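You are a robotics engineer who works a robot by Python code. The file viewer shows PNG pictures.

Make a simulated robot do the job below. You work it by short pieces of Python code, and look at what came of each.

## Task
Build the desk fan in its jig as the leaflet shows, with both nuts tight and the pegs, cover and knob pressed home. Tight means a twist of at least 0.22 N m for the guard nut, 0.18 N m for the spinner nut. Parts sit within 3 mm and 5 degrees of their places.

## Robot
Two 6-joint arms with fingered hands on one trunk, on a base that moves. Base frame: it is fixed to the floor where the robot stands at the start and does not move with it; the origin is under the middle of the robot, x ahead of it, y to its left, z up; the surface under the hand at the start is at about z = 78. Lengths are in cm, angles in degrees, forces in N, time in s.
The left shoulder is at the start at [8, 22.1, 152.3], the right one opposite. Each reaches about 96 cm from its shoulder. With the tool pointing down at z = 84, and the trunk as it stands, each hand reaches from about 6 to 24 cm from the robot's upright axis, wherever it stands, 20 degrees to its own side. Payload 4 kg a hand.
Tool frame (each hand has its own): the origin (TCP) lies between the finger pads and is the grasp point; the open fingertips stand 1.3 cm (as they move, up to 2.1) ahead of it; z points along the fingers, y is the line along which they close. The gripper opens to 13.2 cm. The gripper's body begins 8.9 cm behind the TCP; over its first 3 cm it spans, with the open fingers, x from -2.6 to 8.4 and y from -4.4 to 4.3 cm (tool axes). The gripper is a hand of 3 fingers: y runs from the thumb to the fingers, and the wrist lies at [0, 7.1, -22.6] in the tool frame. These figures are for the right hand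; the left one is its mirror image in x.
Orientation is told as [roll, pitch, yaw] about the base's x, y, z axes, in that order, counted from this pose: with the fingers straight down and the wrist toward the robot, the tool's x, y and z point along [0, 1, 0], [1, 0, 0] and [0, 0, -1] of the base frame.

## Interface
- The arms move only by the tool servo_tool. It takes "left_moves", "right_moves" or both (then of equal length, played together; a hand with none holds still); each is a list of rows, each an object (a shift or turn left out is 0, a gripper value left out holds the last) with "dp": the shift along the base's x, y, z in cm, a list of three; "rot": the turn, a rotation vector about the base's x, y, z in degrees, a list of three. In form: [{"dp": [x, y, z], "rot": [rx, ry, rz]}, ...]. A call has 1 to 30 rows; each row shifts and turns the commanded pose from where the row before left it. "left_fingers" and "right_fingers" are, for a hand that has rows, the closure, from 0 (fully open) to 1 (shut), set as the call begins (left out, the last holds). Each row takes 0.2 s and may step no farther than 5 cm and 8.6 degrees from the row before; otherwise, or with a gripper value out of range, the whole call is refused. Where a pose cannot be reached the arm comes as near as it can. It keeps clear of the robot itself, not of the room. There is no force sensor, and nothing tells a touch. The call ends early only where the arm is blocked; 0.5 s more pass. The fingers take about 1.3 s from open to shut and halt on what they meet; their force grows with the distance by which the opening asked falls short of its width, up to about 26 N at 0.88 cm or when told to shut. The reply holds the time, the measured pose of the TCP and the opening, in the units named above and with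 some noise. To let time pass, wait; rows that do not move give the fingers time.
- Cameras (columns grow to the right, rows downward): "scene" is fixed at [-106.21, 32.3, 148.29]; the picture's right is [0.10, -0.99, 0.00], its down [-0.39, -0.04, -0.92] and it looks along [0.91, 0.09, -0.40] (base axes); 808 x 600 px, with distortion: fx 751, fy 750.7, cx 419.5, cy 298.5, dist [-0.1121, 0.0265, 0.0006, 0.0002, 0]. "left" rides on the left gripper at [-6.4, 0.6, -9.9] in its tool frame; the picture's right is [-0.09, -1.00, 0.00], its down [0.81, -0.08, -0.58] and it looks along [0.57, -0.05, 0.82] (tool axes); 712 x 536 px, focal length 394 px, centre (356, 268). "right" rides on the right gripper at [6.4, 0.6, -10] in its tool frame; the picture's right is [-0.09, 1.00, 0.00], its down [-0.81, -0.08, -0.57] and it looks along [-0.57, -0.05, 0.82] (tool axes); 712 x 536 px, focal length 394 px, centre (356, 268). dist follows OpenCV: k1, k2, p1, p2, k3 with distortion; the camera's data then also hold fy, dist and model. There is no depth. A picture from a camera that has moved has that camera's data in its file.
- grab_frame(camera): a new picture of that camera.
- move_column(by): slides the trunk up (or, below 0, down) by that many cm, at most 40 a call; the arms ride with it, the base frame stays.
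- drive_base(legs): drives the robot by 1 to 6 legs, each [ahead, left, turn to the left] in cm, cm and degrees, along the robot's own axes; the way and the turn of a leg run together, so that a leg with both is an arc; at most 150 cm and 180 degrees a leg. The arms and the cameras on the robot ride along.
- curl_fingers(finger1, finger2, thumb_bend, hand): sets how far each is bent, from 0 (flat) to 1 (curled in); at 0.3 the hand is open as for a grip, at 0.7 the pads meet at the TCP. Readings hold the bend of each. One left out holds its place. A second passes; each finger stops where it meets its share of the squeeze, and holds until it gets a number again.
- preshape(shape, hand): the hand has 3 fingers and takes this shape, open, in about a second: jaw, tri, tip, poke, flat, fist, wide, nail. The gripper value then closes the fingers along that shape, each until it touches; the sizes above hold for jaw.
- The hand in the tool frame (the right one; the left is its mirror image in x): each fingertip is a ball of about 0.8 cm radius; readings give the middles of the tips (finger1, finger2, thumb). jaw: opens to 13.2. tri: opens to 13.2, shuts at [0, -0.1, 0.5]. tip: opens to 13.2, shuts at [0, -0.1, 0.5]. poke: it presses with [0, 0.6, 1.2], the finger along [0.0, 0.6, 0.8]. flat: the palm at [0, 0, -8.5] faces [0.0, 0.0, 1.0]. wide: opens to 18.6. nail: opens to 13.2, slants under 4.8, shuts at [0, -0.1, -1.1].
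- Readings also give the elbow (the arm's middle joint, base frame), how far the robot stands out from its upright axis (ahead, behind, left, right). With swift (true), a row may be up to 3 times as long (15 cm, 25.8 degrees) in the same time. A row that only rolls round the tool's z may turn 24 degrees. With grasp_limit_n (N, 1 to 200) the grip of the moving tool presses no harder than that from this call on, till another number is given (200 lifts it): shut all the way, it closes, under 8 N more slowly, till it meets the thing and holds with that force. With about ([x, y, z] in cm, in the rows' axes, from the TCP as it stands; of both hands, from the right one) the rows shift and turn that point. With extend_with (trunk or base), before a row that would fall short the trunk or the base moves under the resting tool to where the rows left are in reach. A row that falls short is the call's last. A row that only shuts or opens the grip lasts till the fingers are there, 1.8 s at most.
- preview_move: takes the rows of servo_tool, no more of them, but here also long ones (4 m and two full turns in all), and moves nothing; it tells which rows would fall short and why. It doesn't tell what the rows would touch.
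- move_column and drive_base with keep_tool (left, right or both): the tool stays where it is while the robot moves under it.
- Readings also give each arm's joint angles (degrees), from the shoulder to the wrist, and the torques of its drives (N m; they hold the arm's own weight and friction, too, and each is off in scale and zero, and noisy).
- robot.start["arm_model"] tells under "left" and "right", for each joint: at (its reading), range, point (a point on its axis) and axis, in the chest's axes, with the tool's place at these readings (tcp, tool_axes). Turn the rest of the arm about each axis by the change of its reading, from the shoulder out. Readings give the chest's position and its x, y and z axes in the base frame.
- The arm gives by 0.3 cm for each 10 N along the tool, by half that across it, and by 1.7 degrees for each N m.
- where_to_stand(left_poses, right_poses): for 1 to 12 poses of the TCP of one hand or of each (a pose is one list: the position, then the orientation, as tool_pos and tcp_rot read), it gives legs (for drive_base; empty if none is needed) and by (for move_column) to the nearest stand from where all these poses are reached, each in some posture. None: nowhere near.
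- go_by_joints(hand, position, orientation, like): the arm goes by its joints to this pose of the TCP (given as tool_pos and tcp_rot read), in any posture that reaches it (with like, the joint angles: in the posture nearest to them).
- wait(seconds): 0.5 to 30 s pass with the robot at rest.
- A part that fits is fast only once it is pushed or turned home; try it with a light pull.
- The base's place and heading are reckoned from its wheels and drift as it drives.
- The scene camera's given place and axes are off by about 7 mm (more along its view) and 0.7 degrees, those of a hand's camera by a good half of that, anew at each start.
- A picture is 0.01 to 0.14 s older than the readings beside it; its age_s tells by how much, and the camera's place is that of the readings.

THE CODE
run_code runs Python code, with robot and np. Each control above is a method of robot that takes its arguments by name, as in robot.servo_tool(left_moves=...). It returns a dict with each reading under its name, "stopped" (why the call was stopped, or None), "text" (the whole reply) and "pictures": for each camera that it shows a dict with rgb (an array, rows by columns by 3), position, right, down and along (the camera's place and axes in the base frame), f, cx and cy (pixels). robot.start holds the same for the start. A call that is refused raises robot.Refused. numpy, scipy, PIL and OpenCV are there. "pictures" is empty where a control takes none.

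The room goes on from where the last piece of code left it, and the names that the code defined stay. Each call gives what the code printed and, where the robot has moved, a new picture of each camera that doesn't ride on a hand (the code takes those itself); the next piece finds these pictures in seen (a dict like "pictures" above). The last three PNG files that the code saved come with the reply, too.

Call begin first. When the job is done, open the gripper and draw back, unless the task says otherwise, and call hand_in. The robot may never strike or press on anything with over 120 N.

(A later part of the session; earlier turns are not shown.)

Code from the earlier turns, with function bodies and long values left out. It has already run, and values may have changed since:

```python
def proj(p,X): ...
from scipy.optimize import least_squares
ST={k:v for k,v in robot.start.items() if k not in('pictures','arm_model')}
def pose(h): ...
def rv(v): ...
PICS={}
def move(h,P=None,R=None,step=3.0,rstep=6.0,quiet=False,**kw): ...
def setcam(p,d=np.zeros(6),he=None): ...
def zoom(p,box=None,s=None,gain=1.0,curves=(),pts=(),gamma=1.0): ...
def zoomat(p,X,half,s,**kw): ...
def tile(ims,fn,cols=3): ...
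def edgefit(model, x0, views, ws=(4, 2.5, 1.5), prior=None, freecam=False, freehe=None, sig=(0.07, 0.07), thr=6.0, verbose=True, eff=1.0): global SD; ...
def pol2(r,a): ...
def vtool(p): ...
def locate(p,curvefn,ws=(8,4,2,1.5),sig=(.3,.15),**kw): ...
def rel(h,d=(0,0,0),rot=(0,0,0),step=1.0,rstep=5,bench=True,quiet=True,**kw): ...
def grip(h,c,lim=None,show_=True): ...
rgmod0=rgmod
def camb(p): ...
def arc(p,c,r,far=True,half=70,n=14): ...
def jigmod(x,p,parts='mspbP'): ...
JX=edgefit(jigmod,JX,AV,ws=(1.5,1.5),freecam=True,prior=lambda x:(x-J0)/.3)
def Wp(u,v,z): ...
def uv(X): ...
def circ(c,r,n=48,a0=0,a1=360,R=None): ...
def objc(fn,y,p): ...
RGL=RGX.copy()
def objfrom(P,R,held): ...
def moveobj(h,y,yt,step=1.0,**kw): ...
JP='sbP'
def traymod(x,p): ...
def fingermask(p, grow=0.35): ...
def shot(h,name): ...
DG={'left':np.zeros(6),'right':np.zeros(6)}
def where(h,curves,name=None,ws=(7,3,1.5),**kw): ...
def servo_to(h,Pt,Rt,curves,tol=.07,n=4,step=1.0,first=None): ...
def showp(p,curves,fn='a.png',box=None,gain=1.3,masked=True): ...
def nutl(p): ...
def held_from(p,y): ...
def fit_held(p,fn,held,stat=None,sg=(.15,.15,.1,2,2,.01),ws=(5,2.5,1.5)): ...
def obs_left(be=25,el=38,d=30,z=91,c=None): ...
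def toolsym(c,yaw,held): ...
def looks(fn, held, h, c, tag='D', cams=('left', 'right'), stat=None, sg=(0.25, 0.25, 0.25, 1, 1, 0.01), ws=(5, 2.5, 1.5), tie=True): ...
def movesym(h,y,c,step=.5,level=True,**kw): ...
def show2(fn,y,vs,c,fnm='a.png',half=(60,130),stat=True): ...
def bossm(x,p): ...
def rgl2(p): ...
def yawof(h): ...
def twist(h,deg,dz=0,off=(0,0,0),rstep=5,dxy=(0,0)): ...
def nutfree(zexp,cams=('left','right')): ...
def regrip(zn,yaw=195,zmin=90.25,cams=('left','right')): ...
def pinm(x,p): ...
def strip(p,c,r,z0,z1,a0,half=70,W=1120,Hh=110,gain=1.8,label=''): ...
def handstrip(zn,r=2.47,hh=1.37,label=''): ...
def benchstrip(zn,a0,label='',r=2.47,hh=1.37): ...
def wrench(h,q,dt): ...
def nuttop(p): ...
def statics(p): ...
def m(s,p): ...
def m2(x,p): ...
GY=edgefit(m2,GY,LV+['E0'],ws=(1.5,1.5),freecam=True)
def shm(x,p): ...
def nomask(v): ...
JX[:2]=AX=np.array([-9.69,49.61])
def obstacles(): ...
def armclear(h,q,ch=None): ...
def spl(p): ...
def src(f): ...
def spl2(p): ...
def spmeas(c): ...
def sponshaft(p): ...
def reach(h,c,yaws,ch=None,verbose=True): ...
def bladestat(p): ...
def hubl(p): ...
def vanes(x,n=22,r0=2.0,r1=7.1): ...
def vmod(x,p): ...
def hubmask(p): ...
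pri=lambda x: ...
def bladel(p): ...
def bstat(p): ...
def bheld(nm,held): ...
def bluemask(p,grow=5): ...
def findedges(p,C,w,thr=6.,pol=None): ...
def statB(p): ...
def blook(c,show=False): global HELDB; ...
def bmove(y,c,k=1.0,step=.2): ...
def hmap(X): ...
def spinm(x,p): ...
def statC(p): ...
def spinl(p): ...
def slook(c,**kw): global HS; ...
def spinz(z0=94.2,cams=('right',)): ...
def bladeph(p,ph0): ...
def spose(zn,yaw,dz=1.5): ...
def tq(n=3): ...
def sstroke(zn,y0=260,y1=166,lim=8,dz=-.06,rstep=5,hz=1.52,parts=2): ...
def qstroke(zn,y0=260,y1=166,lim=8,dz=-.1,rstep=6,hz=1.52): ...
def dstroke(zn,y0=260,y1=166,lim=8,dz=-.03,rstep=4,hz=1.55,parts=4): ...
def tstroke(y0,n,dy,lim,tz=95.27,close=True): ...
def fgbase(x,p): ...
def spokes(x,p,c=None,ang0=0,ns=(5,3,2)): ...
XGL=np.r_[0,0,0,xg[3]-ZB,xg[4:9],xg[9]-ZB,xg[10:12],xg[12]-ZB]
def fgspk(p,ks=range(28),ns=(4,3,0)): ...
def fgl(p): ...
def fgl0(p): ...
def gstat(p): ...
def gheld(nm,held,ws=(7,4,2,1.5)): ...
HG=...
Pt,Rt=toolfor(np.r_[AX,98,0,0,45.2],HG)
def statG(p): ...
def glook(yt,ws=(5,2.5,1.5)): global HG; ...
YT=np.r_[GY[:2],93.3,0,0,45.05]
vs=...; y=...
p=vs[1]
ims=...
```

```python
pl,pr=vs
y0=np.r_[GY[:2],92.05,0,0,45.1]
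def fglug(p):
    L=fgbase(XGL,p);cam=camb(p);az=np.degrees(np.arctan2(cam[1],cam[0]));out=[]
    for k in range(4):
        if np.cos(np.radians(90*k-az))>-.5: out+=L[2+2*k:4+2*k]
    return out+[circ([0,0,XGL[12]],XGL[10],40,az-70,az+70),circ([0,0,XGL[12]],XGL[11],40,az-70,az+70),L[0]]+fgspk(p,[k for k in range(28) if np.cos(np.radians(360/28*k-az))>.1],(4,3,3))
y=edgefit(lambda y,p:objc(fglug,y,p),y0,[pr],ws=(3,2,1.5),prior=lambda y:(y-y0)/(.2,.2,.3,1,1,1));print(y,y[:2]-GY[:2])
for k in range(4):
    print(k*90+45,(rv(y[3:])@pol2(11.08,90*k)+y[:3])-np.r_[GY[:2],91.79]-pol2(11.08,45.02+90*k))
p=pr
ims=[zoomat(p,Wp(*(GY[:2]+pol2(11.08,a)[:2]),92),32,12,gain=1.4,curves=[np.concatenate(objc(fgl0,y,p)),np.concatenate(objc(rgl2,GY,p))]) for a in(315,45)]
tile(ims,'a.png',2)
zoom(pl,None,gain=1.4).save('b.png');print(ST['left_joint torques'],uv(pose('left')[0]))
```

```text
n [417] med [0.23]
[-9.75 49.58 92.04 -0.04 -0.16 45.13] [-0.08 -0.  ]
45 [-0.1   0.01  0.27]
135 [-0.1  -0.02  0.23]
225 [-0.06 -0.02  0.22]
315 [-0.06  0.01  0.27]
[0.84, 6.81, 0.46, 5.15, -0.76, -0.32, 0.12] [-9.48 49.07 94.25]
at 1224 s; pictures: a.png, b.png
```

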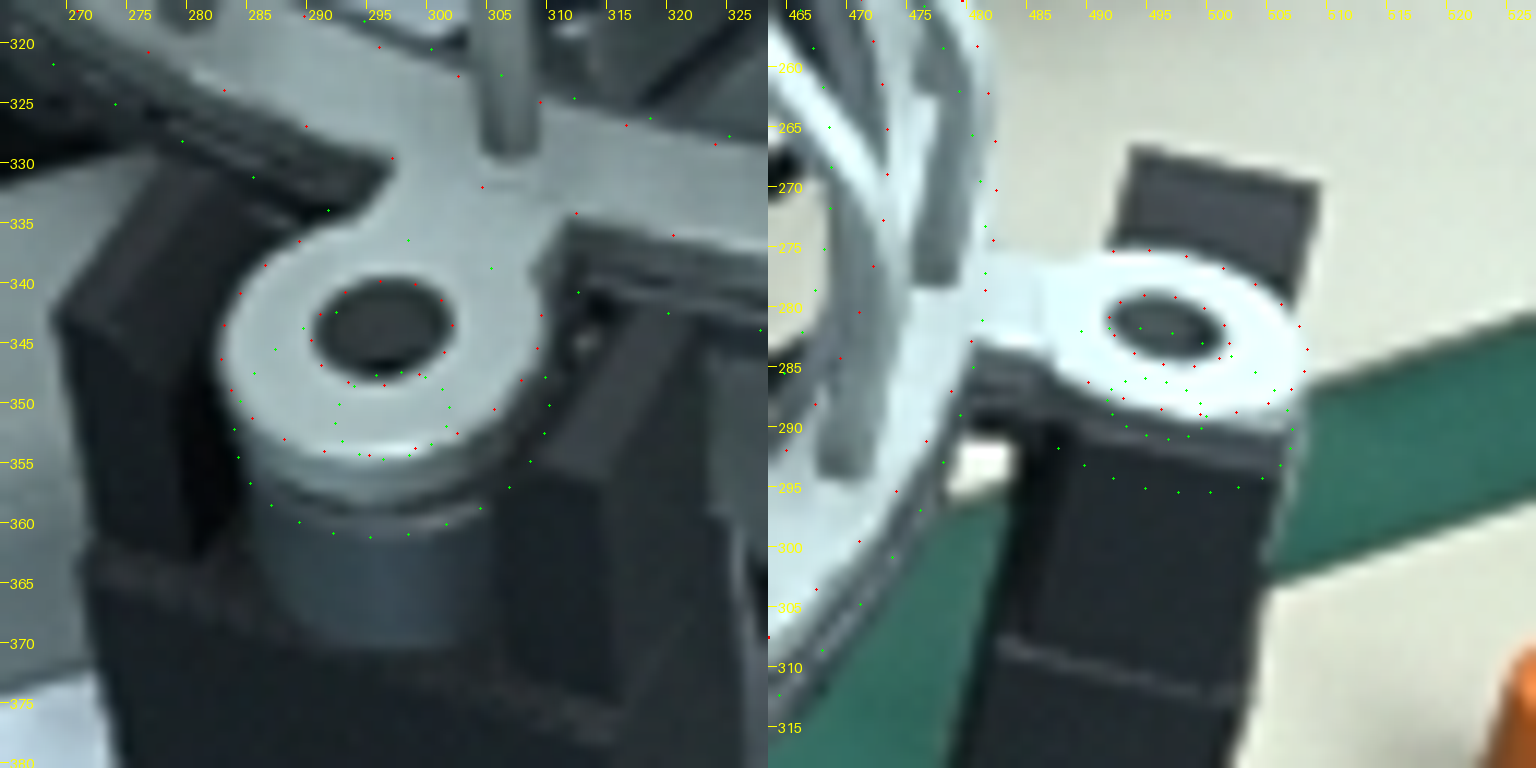

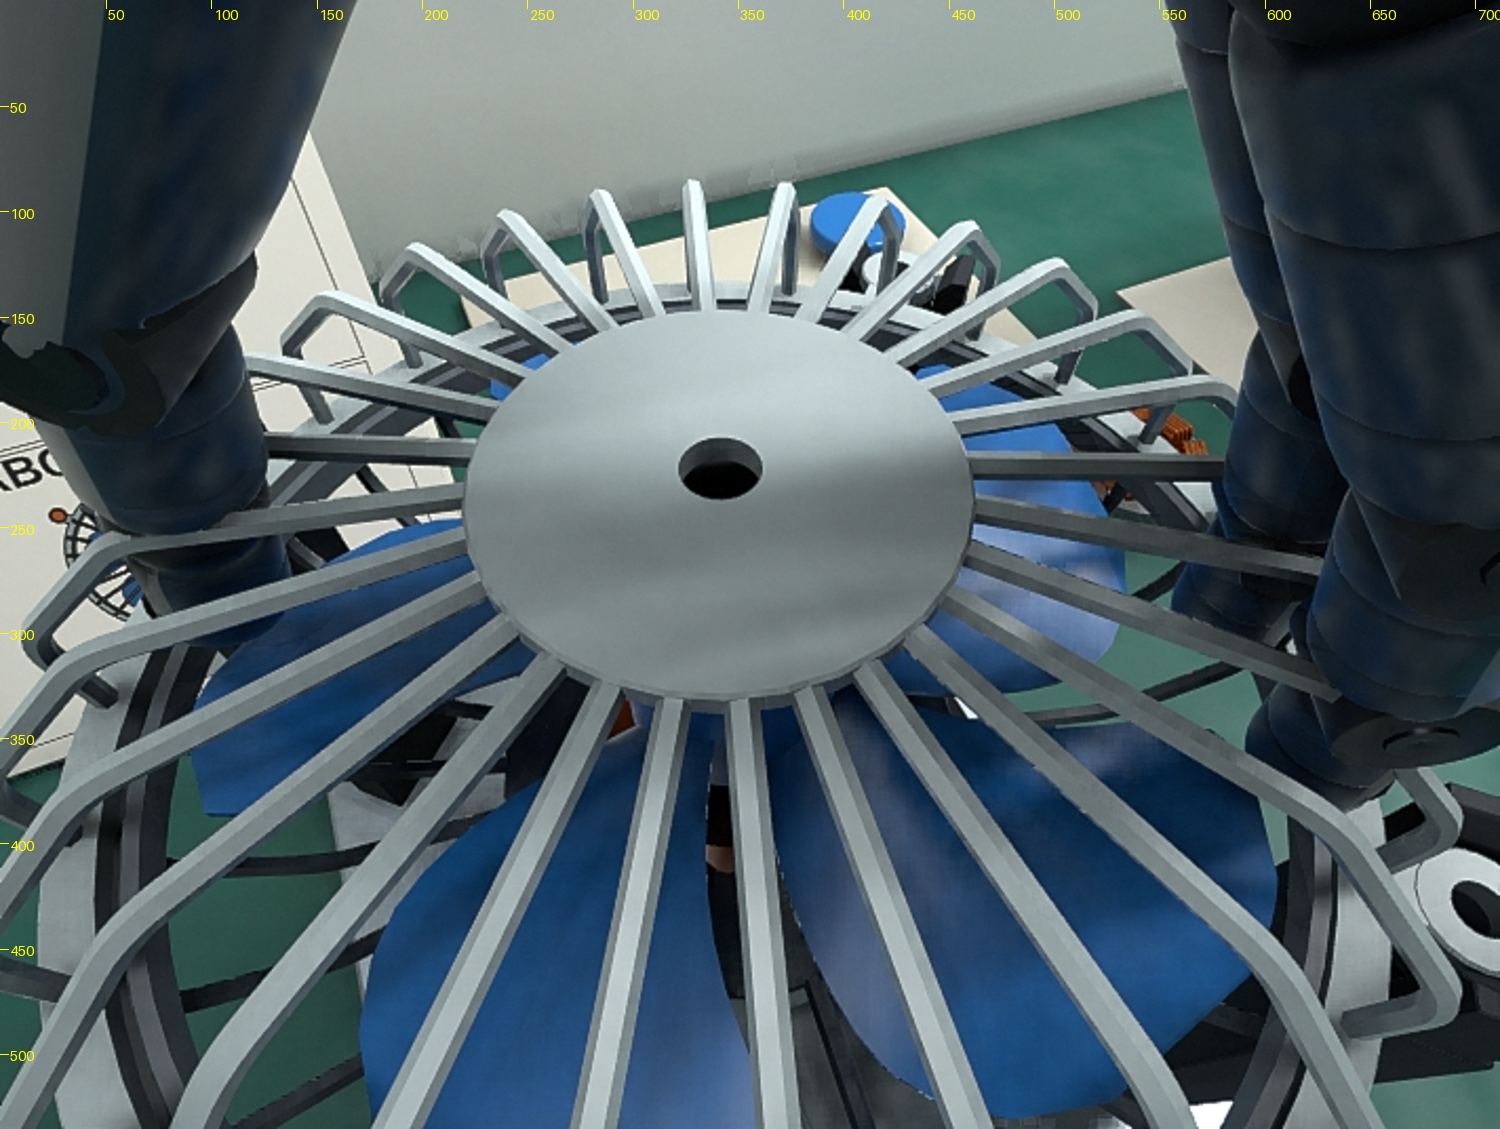

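```python
ims=[]
for nm in ['sp3r','bh2','sn2']:
    p=PICS[nm];p['d']=np.zeros(6);setcam(p,p['d']);locate(p,statB,verbose=False)
p=PICS['sp3r']
cs=[circ([*GY[:2],88.47+3.64],8.9,360),circ([*GY[:2],88.47+3.64],9.27,360),circ([*GY[:2],88.47+3.32],9.27,360),circ([*GY[:2],88.47+3.32],9.95,360)]
ims.append(zoomat(p,Wp(*(GY[:2]+pol2(9.3,336)[:2]),92),22,17,gain=1.8,curves=cs))
ims.append(zoomat(p,Wp(*(GY[:2]+pol2(9.3,50)[:2]),92),22,17,gain=1.8,curves=cs))
p=PICS['sn2']
ims.append(zoomat(p,Wp(*(GY[:2]+pol2(9.3,290)[:2]),92),40,9.4,gain=1.8,curves=cs))
ims.append(zoomat(p,Wp(*(GY[:2]+pol2(9.3,180)[:2]),92),40,9.4,gain=1.8,curves=cs))
tile(ims,'a.png',2)
```

```text
at 1224 s; pictures: a.png
```

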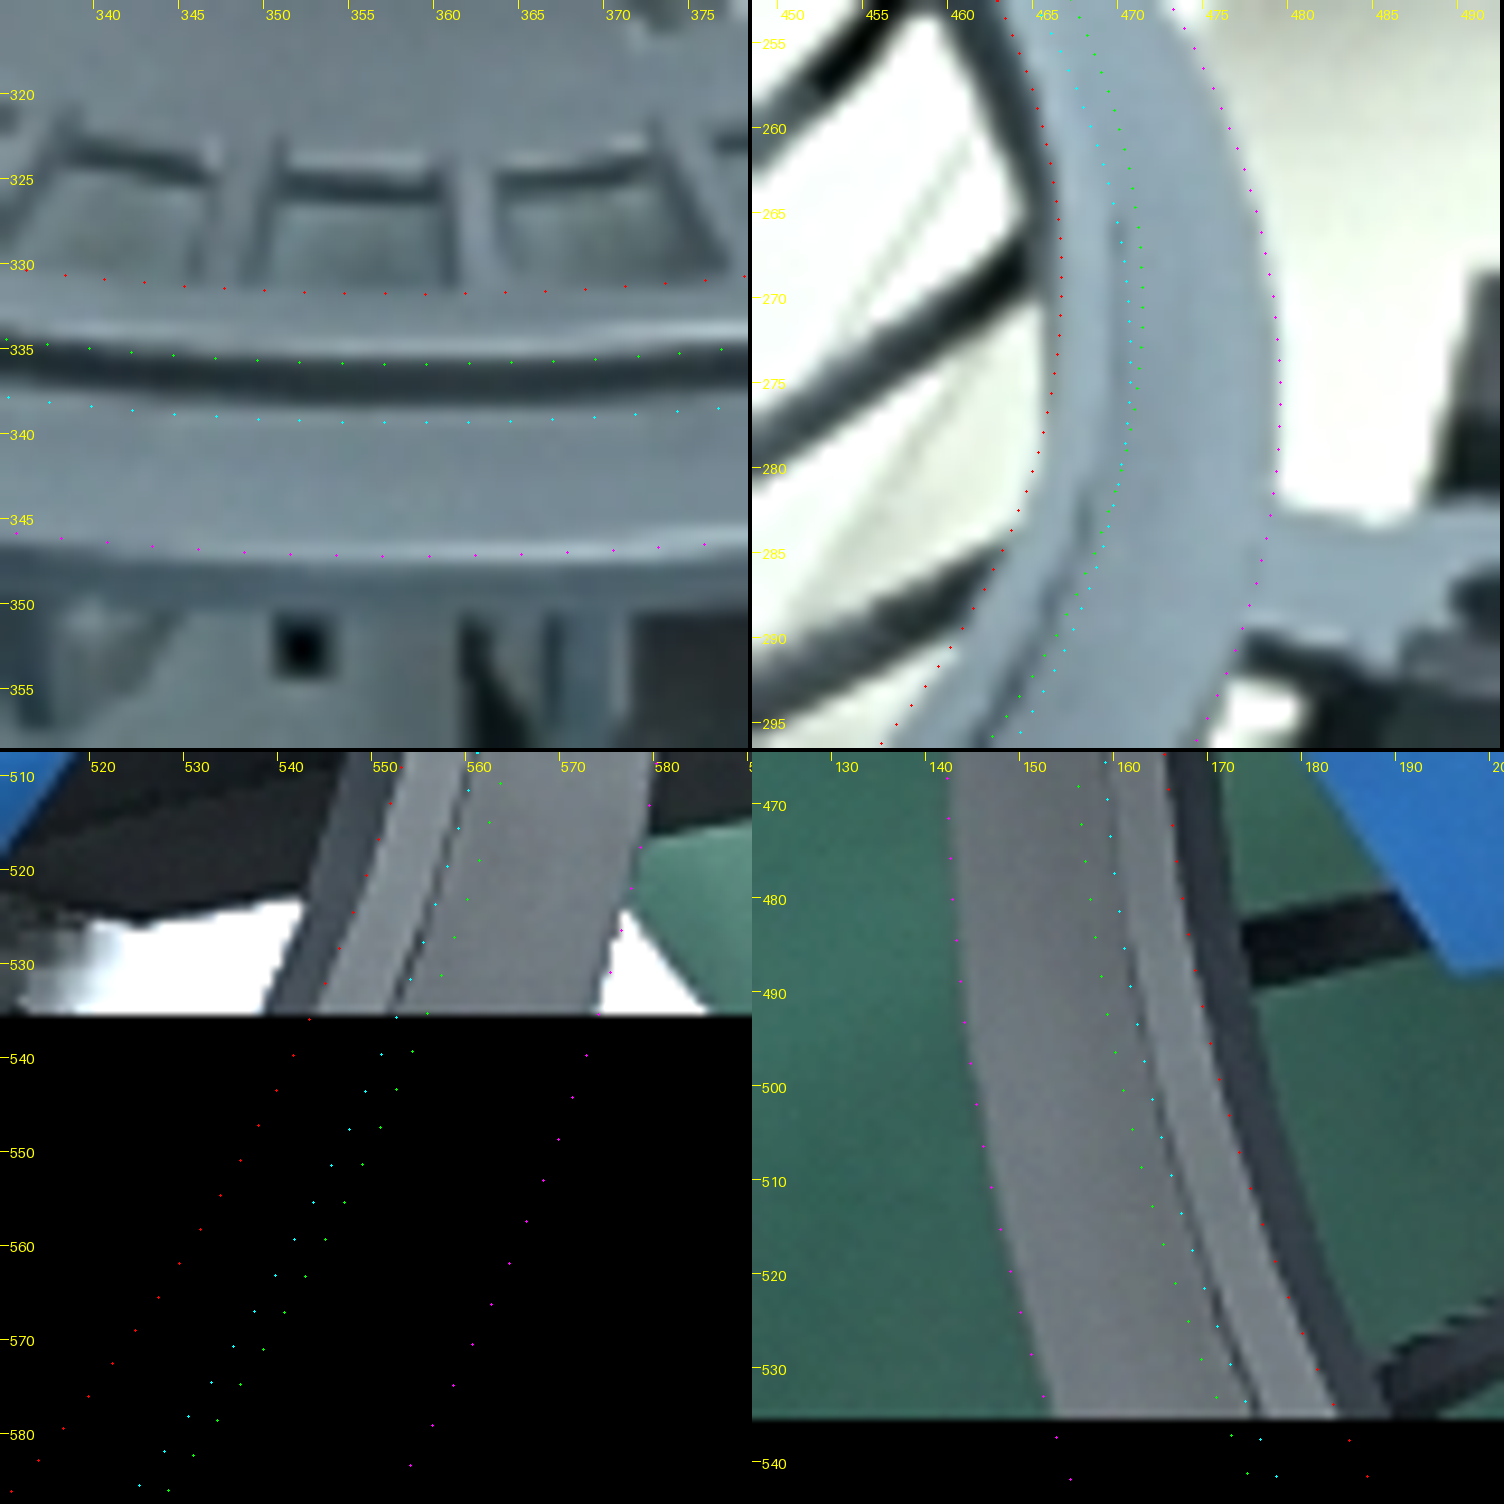

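```python
def gpose(z0s=(91.8,92.05),cam='right'):
    pr=shot(cam,'G'+cam);pr['d']=DG[cam].copy();setcam(pr,pr['d']);locate(pr,lambda p:jigmod(JX,p,JP),ws=(5,2.5,1.5),verbose=False)
    res=[]
    for z in z0s:
        y0=np.r_[GY[:2],z,0,0,45.1]
        y=edgefit(lambda y,p:objc(fglug,y,p),y0,[pr],ws=(3,2,1.5),prior=lambda y:(y-y0)/(.2,.2,.3,1,1,1),verbose=False)
        sc=0
        for c in objc(fglug,y,pr):
            ok,m,n,wt=findedges(pr,c,1.5);r=((proj(pr,c)-m)*n).sum(1);sc+=(ok*wt*np.exp(-(r/.5)**2)).sum()
        res.append((sc,y))
    sc,y=max(res,key=lambda t:t[0]);print('guard',y,'off',y[:2]-GY[:2],'lugz',np.array([(rv(y[3:])@pol2(11.08,90*k)+y[:3])[2] for k in range(4)]),[round(s) for s,_ in res])
    return y,pr
def lugshow(y,p,angs=(315,45),fn='a.png'):
    tile([zoomat(p,Wp(*(GY[:2]+pol2(11.08,a)[:2]),92),32,12,gain=1.4,curves=[np.concatenate(objc(fgl0,y,p))]) for a in angs],fn,2)
y,pr=gpose()
rel('left',(.13,0,0),step=.07)
y,pr=gpose();print(ST['left_joint torques'],ST['left_fingertips'])
lugshow(y,pr)
```

```text
guard [-9.73 49.59 92.17 -0.07  0.7  45.1 ] off [-0.06  0.01] lugz [92.04 92.21 92.29 92.13] [116, 149]
guard [-9.73 49.59 92.    0.02 -0.04 45.14] off [-0.06  0.01] lugz [92.01 92.   91.99 92.  ] [166, 253]
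[0.17, 6.47, 0.62, 5.07, -0.39, -0.33, 0.13] [[-1.17, 6.76, 0.51], [1.17, 6.2, 0.59], [-0.02, -6.84, 0.55]]
at 1226 s; pictures: scene, a.png
```

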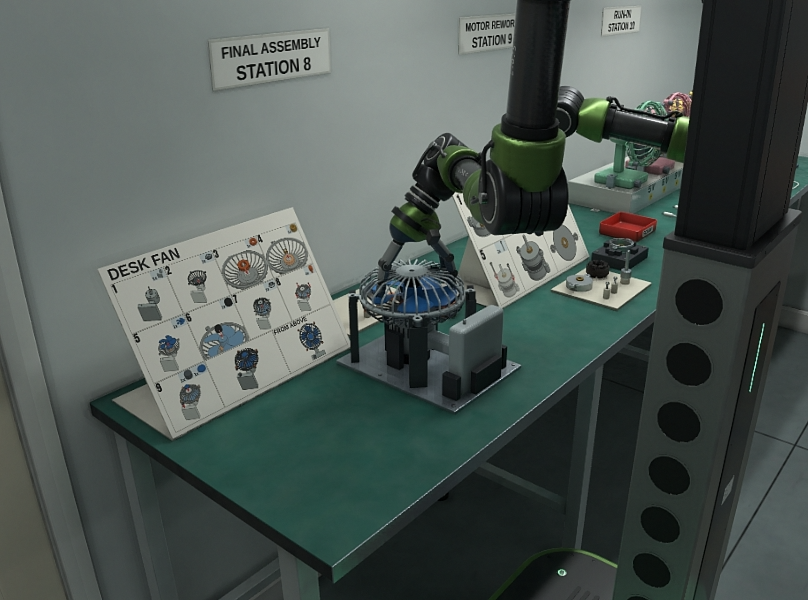

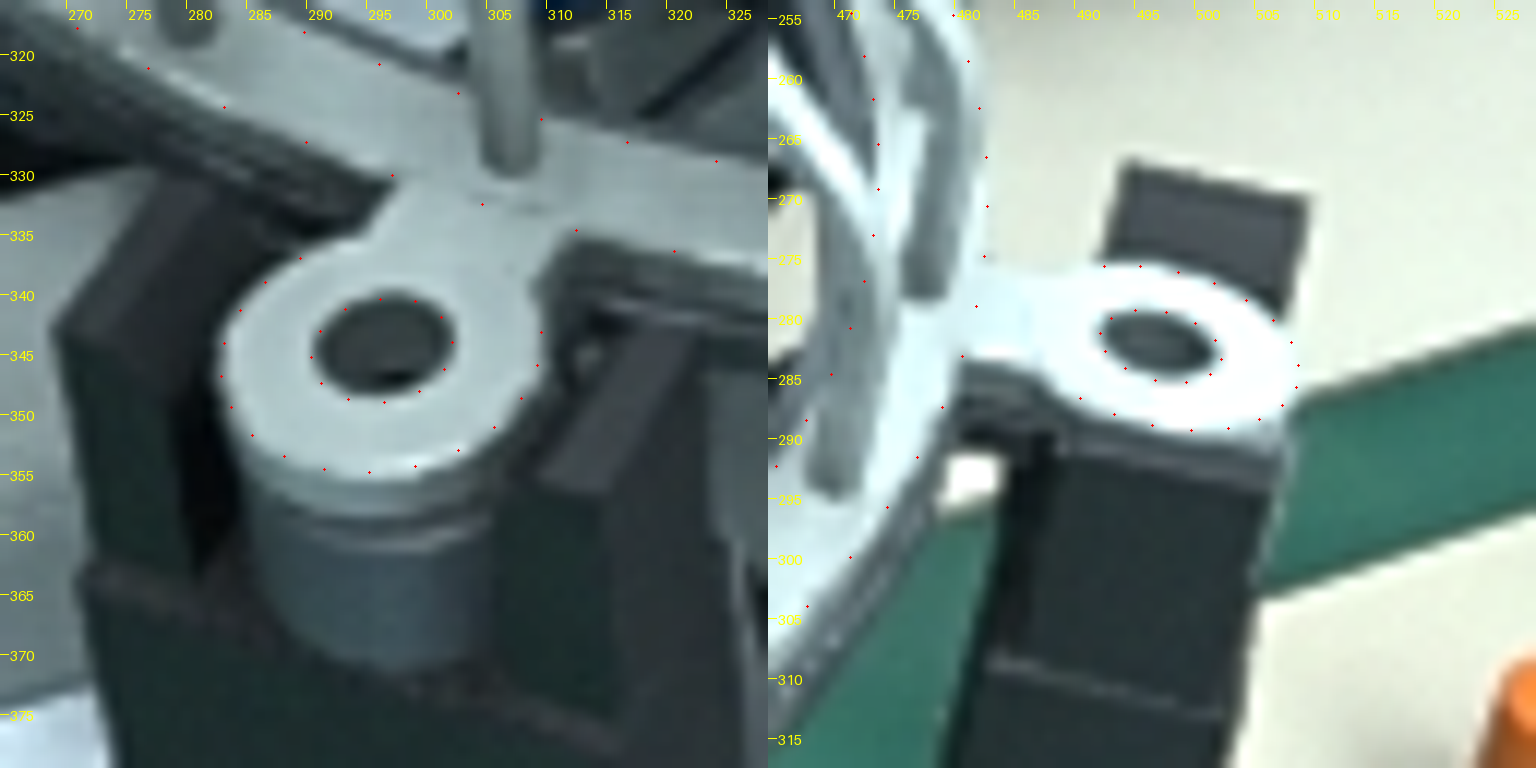

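```python
grip('left',.28,6)
y,pr=gpose()
grip('left',.12,6)
y,pr=gpose()
lugshow(y,pr)
zoom(pr,(220,160,530,390),gain=1.3).save('b.png')
```

```text
grip 0.28 open 13.14 [0.28, 0.27, 0.3] [[-1.2, 7.64, 0.43], [1.22, 7.68, 0.36], [0.0, -7.55, 0.4]]
guard [-9.69 49.59 92.01  0.55 -0.97 45.22] off [-0.02  0.01] lugz [92.22 92.04 91.8  91.98] [110, 116]
grip 0.12 open 16.67 [0.15, 0.15, 0.31] [[-1.21, 8.96, -0.53], [1.18, 8.96, -0.54], [0.06, -9.46, -0.89]]
guard [-9.58 49.53 92.08  2.08  0.77 45.31] off [ 0.09 -0.05] lugz [92.1  92.5  92.06 91.66] [88, 80]
at 1229 s; pictures: scene, a.png, b.png
```

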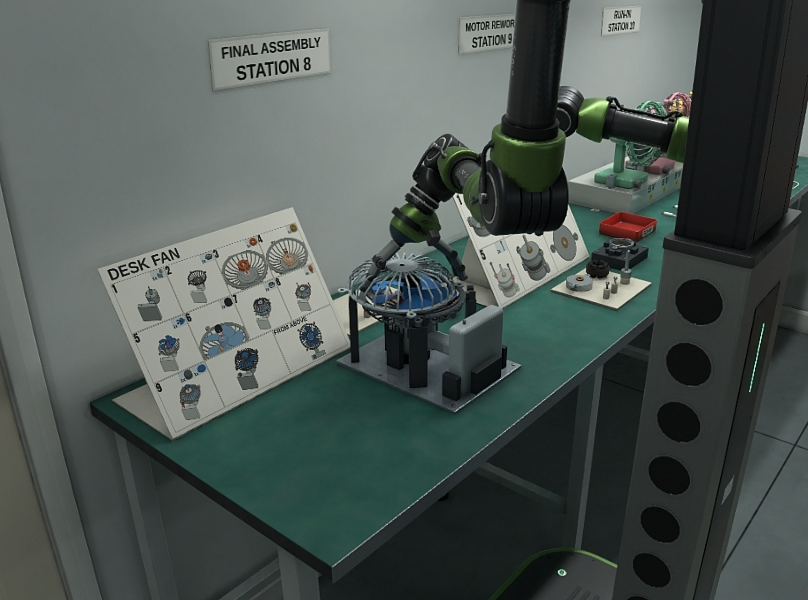

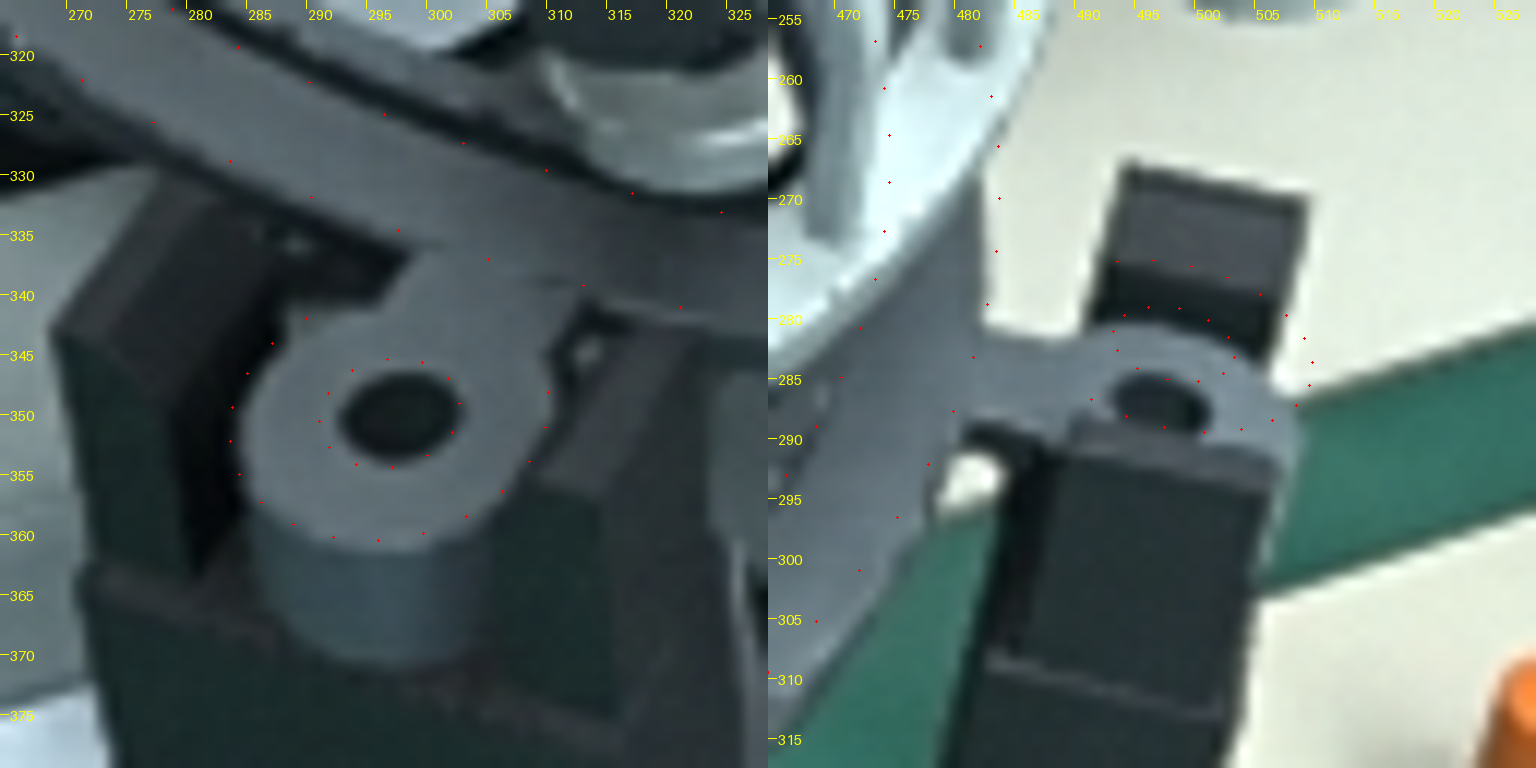

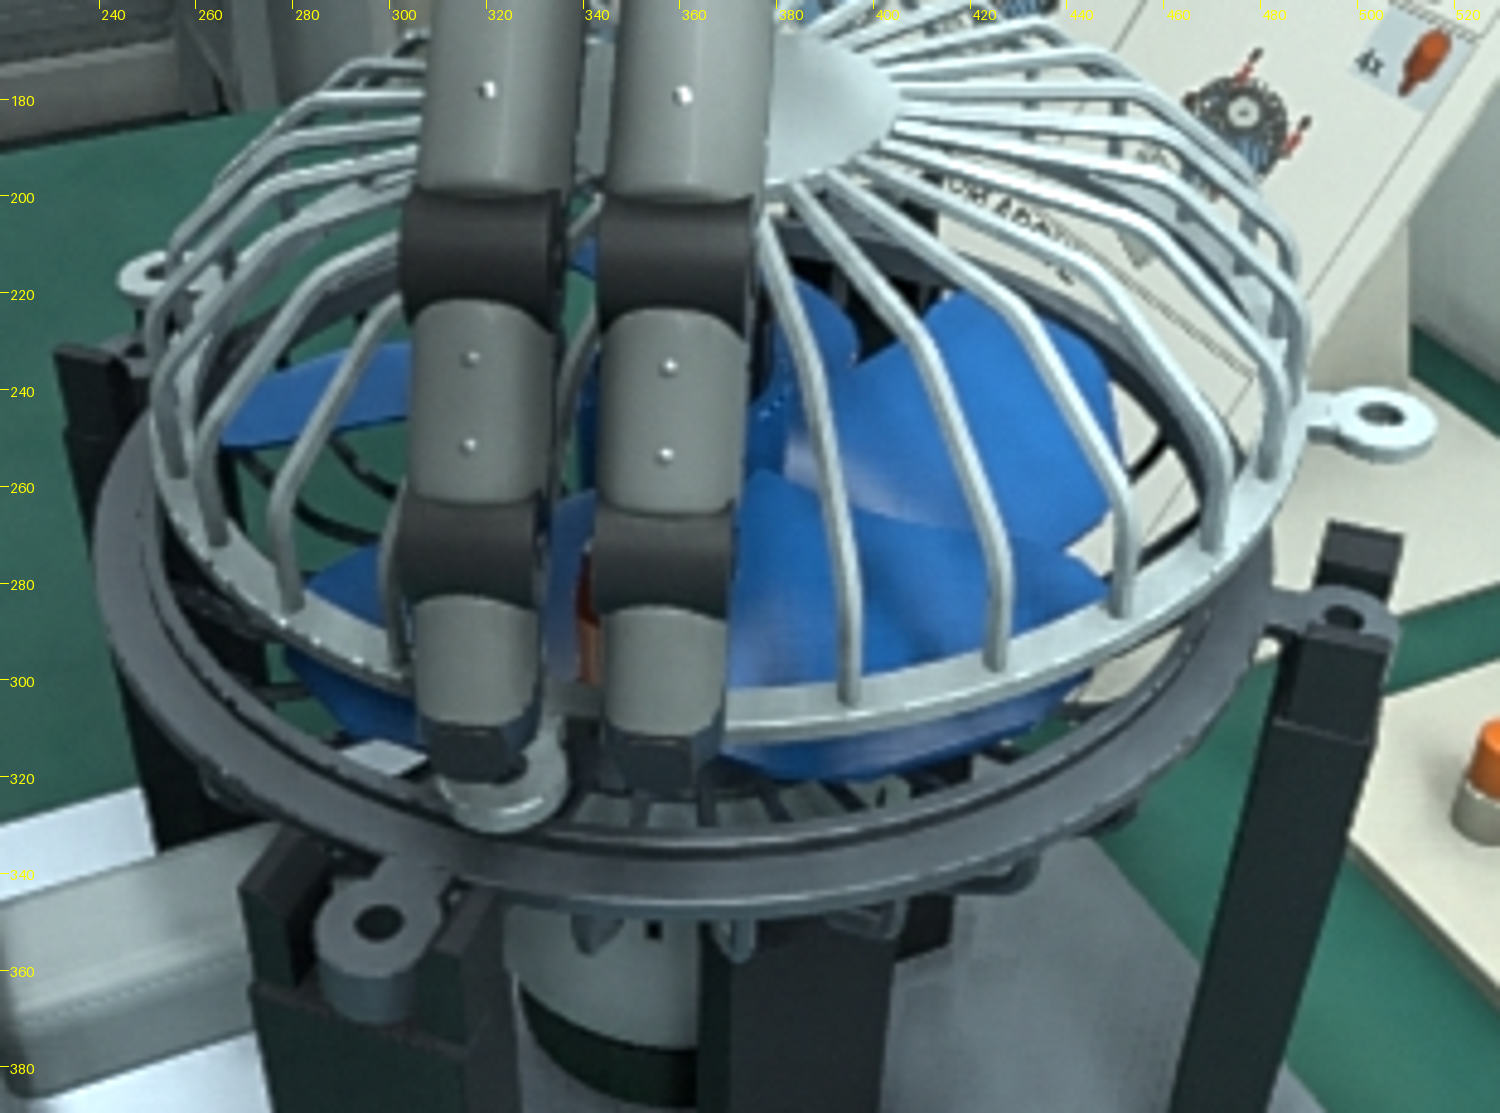

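```python
pl=shot('left','Gl2');pl['d']=DG['left'].copy();setcam(pl,pl['d']);pl['mask'][:]=True;pl['mask'][:300,:100]=False;pl['mask'][:300,630:]=False
zoom(pl,None,gain=1.4).save('a.png')
zoom(seen['scene'] if 'scene' in seen else robot.grab_frame(camera='scene')['pictures']['scene'],(320,200,500,350),gain=1.3).save('b.png')
print(ST['left_fingertips'],ST['left_bend'],ST['left_joint torques'],uv(pose('left')[0]))
```

```text
[[-1.21, 8.96, -0.53], [1.18, 8.96, -0.54], [0.03, -9.25, -0.68]] [0.15, 0.15, 0.31] [-0.18, 8.69, 0.26, 6.72, -0.46, 0.01, 0.07] [-9.55 48.94 94.03]
at 1230 s; pictures: scene, a.png, b.png
```

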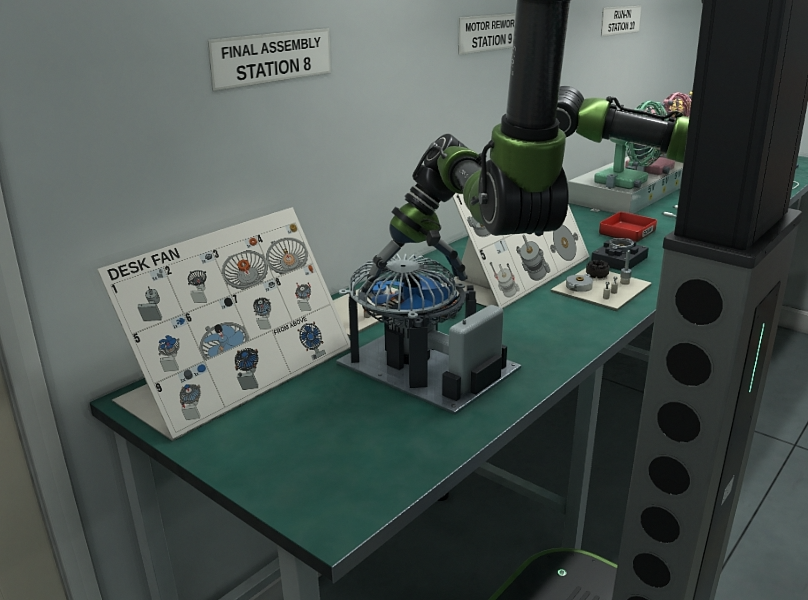

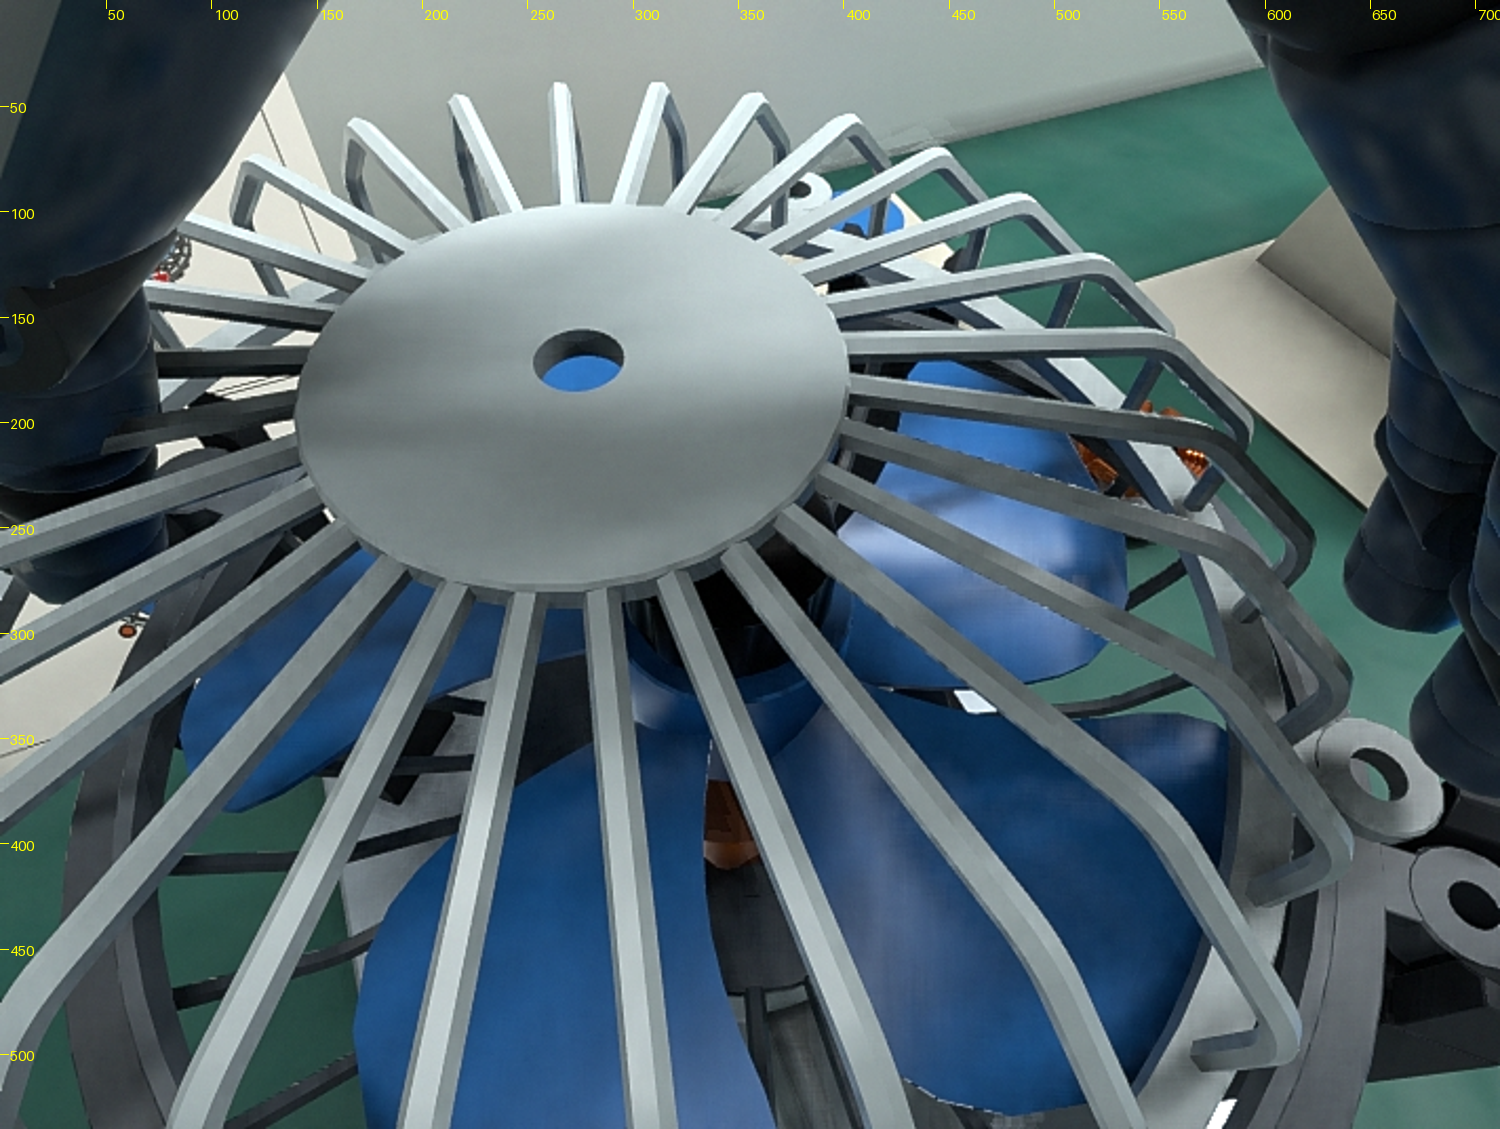

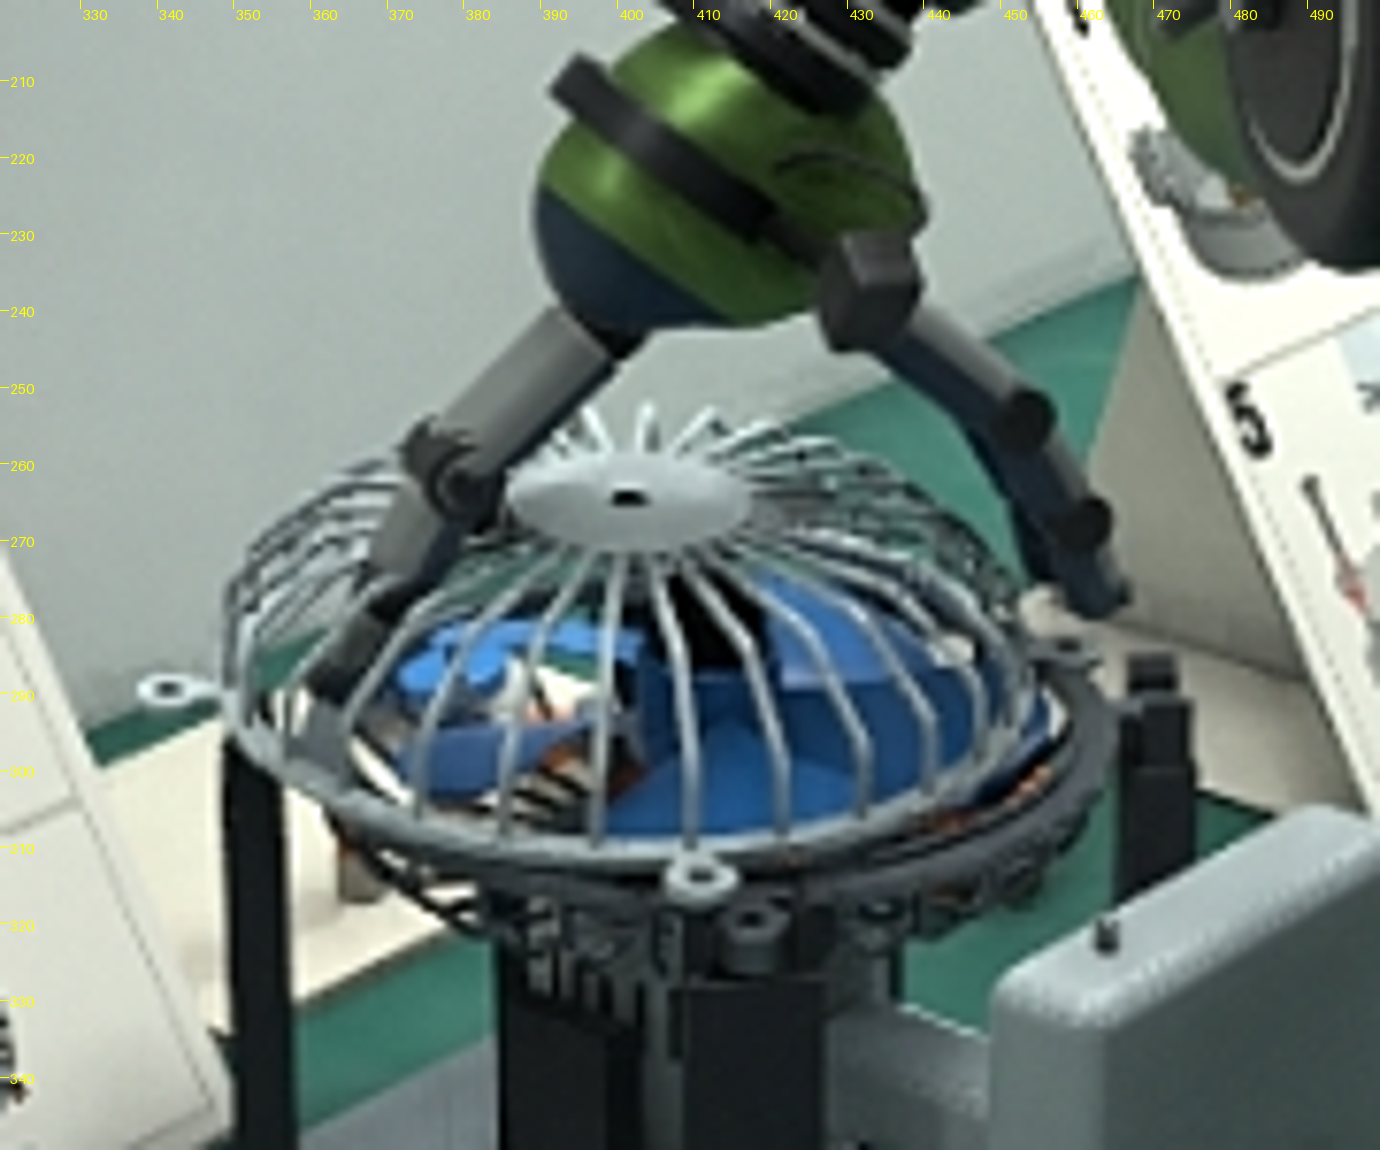

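```python
def kpfit(obs,y0):
    def f(y):
        return np.concatenate([proj(p,Wp(*(rv(y[3:])@np.array(X,float)+y[:3])))[0]-q for p,X,q in obs])
    s=least_squares(f,y0);print('kp res',s.fun.round(1));return s.x
lugp=lambda k:pol2(11.09,90*k)+[0,0,.3]
y=kpfit([(pl,[0,0,4.76],(274,170)),(pl,lugp(3),(654,366)),(pl,lugp(0),(380,89)),(pr,lugp(0),(505,245)),(pr,lugp(2),(252,215.5))],np.r_[AX,93,0,0,45.]);print(y)
y0=y.copy()
y=edgefit(lambda y,p:objc(fglug if p is pr else fgl,y,p),y0,[pl,pr],ws=(3,2,1.5),freecam=True,sig=(.08,.05),prior=lambda y:(y-y0)/(.2,.2,.3,1,1,1));print(y,y[:2]-GY[:2],'lean',rv(y[3:])[:2,2]*57.3)
for a in range(0,360,30):
    X=rv(y[3:])@pol2(9.6,a-45)+y[:3];print(a,'rim z %.2f r %.2f'%(X[2],np.linalg.norm(X[:2]-AX)),end=' | ')
P,R=vtool(pl)
for t in ST['left_fingertips']:
    X=uv(P+R@np.array(t));l=rv(y[3:]).T@(X-y[:3]);print('\ntip',X,'r from axis %.2f'%np.linalg.norm(X[:2]-AX),'in guard r %.2f z %.2f ang %.2f (spokes)'%(np.hypot(*l[:2]),l[2],np.degrees(np.arctan2(l[1],l[0]))%360/(360/28)),end='')
YSTUCK=y.copy()
tile([showp(pl,objc(fgl,y,pl),None).resize((780,587)),showp(pr,objc(fglug,y,pr),None,box=(220,150,530,383)).resize((780,587))],'a.png',2)
```

```text
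kp res [-0.2 -1.4  0.3  1.3 -2.5 -2.6 -1.   5.4 -0.9  2.9]
[-10.78  50.71  92.98   2.29  -1.27  49.67]
n [472, 334] med [0.32 0.68]
[-10.87  50.74  93.     1.98  -1.17  49.91] [-1.2   1.16] lean [-0.22 -2.21]
0 rim z 93.06 r 8.61 | 30 rim z 93.24 r 9.41 | 60 rim z 93.35 r 10.24 | 90 rim z 93.36 r 10.87 | 120 rim z 93.28 r 11.20 | 150 rim z 93.12 r 11.16 | 180 rim z 92.93 r 10.75 | 210 rim z 92.75 r 10.05 | 240 rim z 92.64 r 9.20 | 270 rim z 92.63 r 8.43 | 300 rim z 92.71 r 8.00 | 330 rim z 92.87 r 8.07 | 
tip [-2.26 43.53 94.74] r from axis 9.60 in guard r 11.19 z 1.99 ang 21.03 (spokes)
tip [-1.09 45.61 94.79] r from axis 9.49 in guard r 11.02 z 1.95 ang 21.99 (spokes)
tip [-17.52  53.55  94.72] r from axis 8.76 in guard r 7.24 z 1.64 ang 8.30 (spokes)
at 1230 s; pictures: a.png
```

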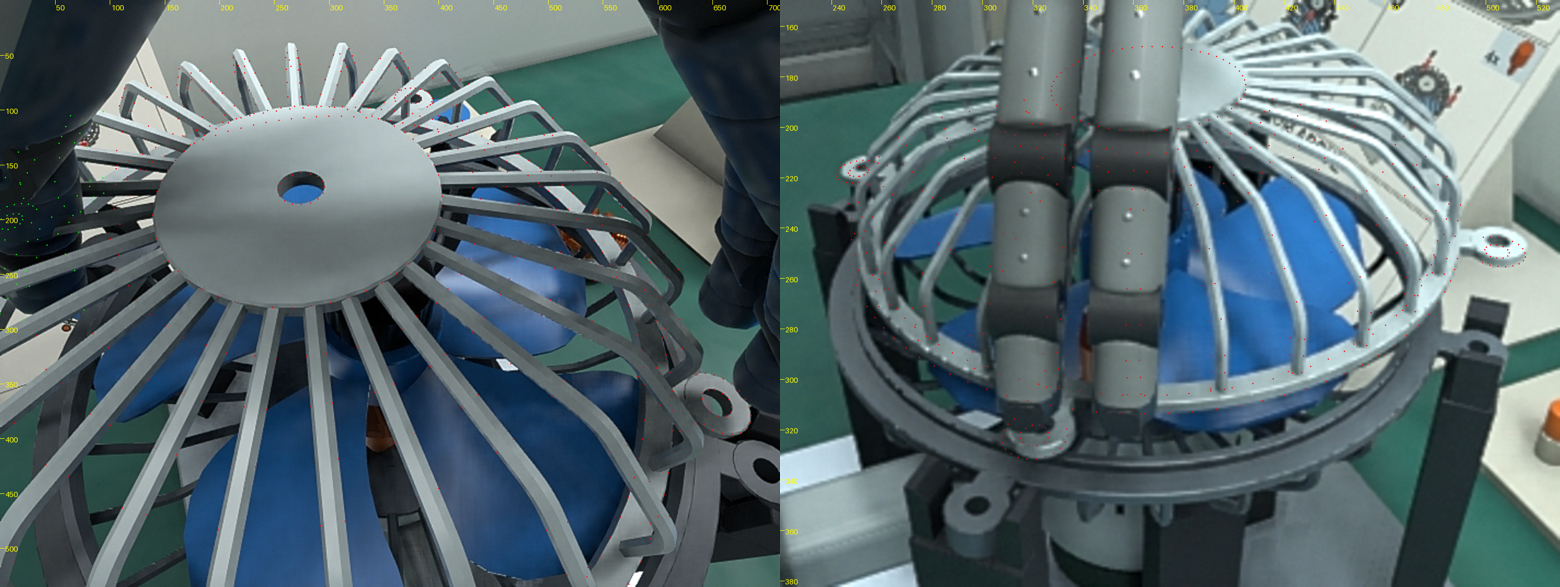

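```python
def gfit(y0,pl=None,pr=None,ws=(8,5,3,2,1.5),sg=(.4,.4,.4,3,3,3)):
    if pl is None:
        pl=shot('left','Gl2');pl['d']=DG['left'].copy();setcam(pl,pl['d']);pl['mask'][:]=True;pl['mask'][:300,:100]=False;pl['mask'][:380,635:]=False
    if pr is None:
        pr=shot('right','Gright');pr['d']=DG['right'].copy();setcam(pr,pr['d']);locate(pr,lambda p:jigmod(JX,p,JP),ws=(5,2.5,1.5),verbose=False)
    hubonly=lambda p:fgbase(XGL,p)[:10]
    y=edgefit(lambda y,p:objc(hubonly,y,p),y0,[pl],ws=(14,8,4),prior=lambda y:(y-y0)/sg,verbose=False)
    y=edgefit(lambda y,p:objc(fgl,y,p),y,[pl],ws=ws[1:],prior=lambda y:(y-y0)/sg,verbose=False)
    yl=y.copy()
    y=edgefit(lambda y,p:objc(fglug,y,p),yl,[pr],ws=(3.5,2,1.5),prior=lambda y:(y-yl)/(.2,.2,.15,.3,.3,.4),verbose=False)
    print('left',yl,'\nright',y,'off',y[:2]-GY[:2],'lugz',np.array([(rv(y[3:])@pol2(11.08,90*k)+y[:3])[2] for k in range(4)]))
    hd=held_from(pl,yl);print('   held',hd[0],hd[1][:2,2]*57.3,'tips',ST['left_fingertips'])
    return y,yl,pl,pr
def gshow(y,yl,pl,pr,fn='a.png'):
    tile([showp(pl,objc(fgl,yl,pl),None).resize((780,587)),showp(pr,objc(fglug,y,pr),None,box=(220,150,530,383)).resize((780,587))],fn,2)
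y,yl,pl,pr=gfit(YSTUCK)
for a in range(0,360,30):
    X=rv(y[3:])@pol2(9.6,a-50)+y[:3];print(a,'rim z %.2f r %.2f'%(X[2],np.linalg.norm(X[:2]-AX)),end=' | ')
gshow(y,yl,pl,pr)
```

```text
left [-10.67  50.6   92.78   1.46  -0.78  49.76] 
right [-10.79  50.72  92.87   1.39  -0.46  49.84] off [-1.13  1.14] lugz [93.06 93.07 92.69 92.67]
   held [ 0.78 -1.95  1.23] [-0.66  1.32] tips [[-1.21, 8.96, -0.53], [1.18, 8.96, -0.54], [0.0, -9.16, -0.53]]
0 rim z 92.84 r 8.56 | 30 rim z 92.97 r 9.31 | 60 rim z 93.06 r 10.11 | 90 rim z 93.11 r 10.76 | 120 rim z 93.09 r 11.11 | 150 rim z 93.01 r 11.12 | 180 rim z 92.90 r 10.76 | 210 rim z 92.78 r 10.12 | 240 rim z 92.68 r 9.32 | 270 rim z 92.64 r 8.57 | 300 rim z 92.65 r 8.10 | 330 rim z 92.73 r 8.10 |
at 1231 s; pictures: scene, a.png
```

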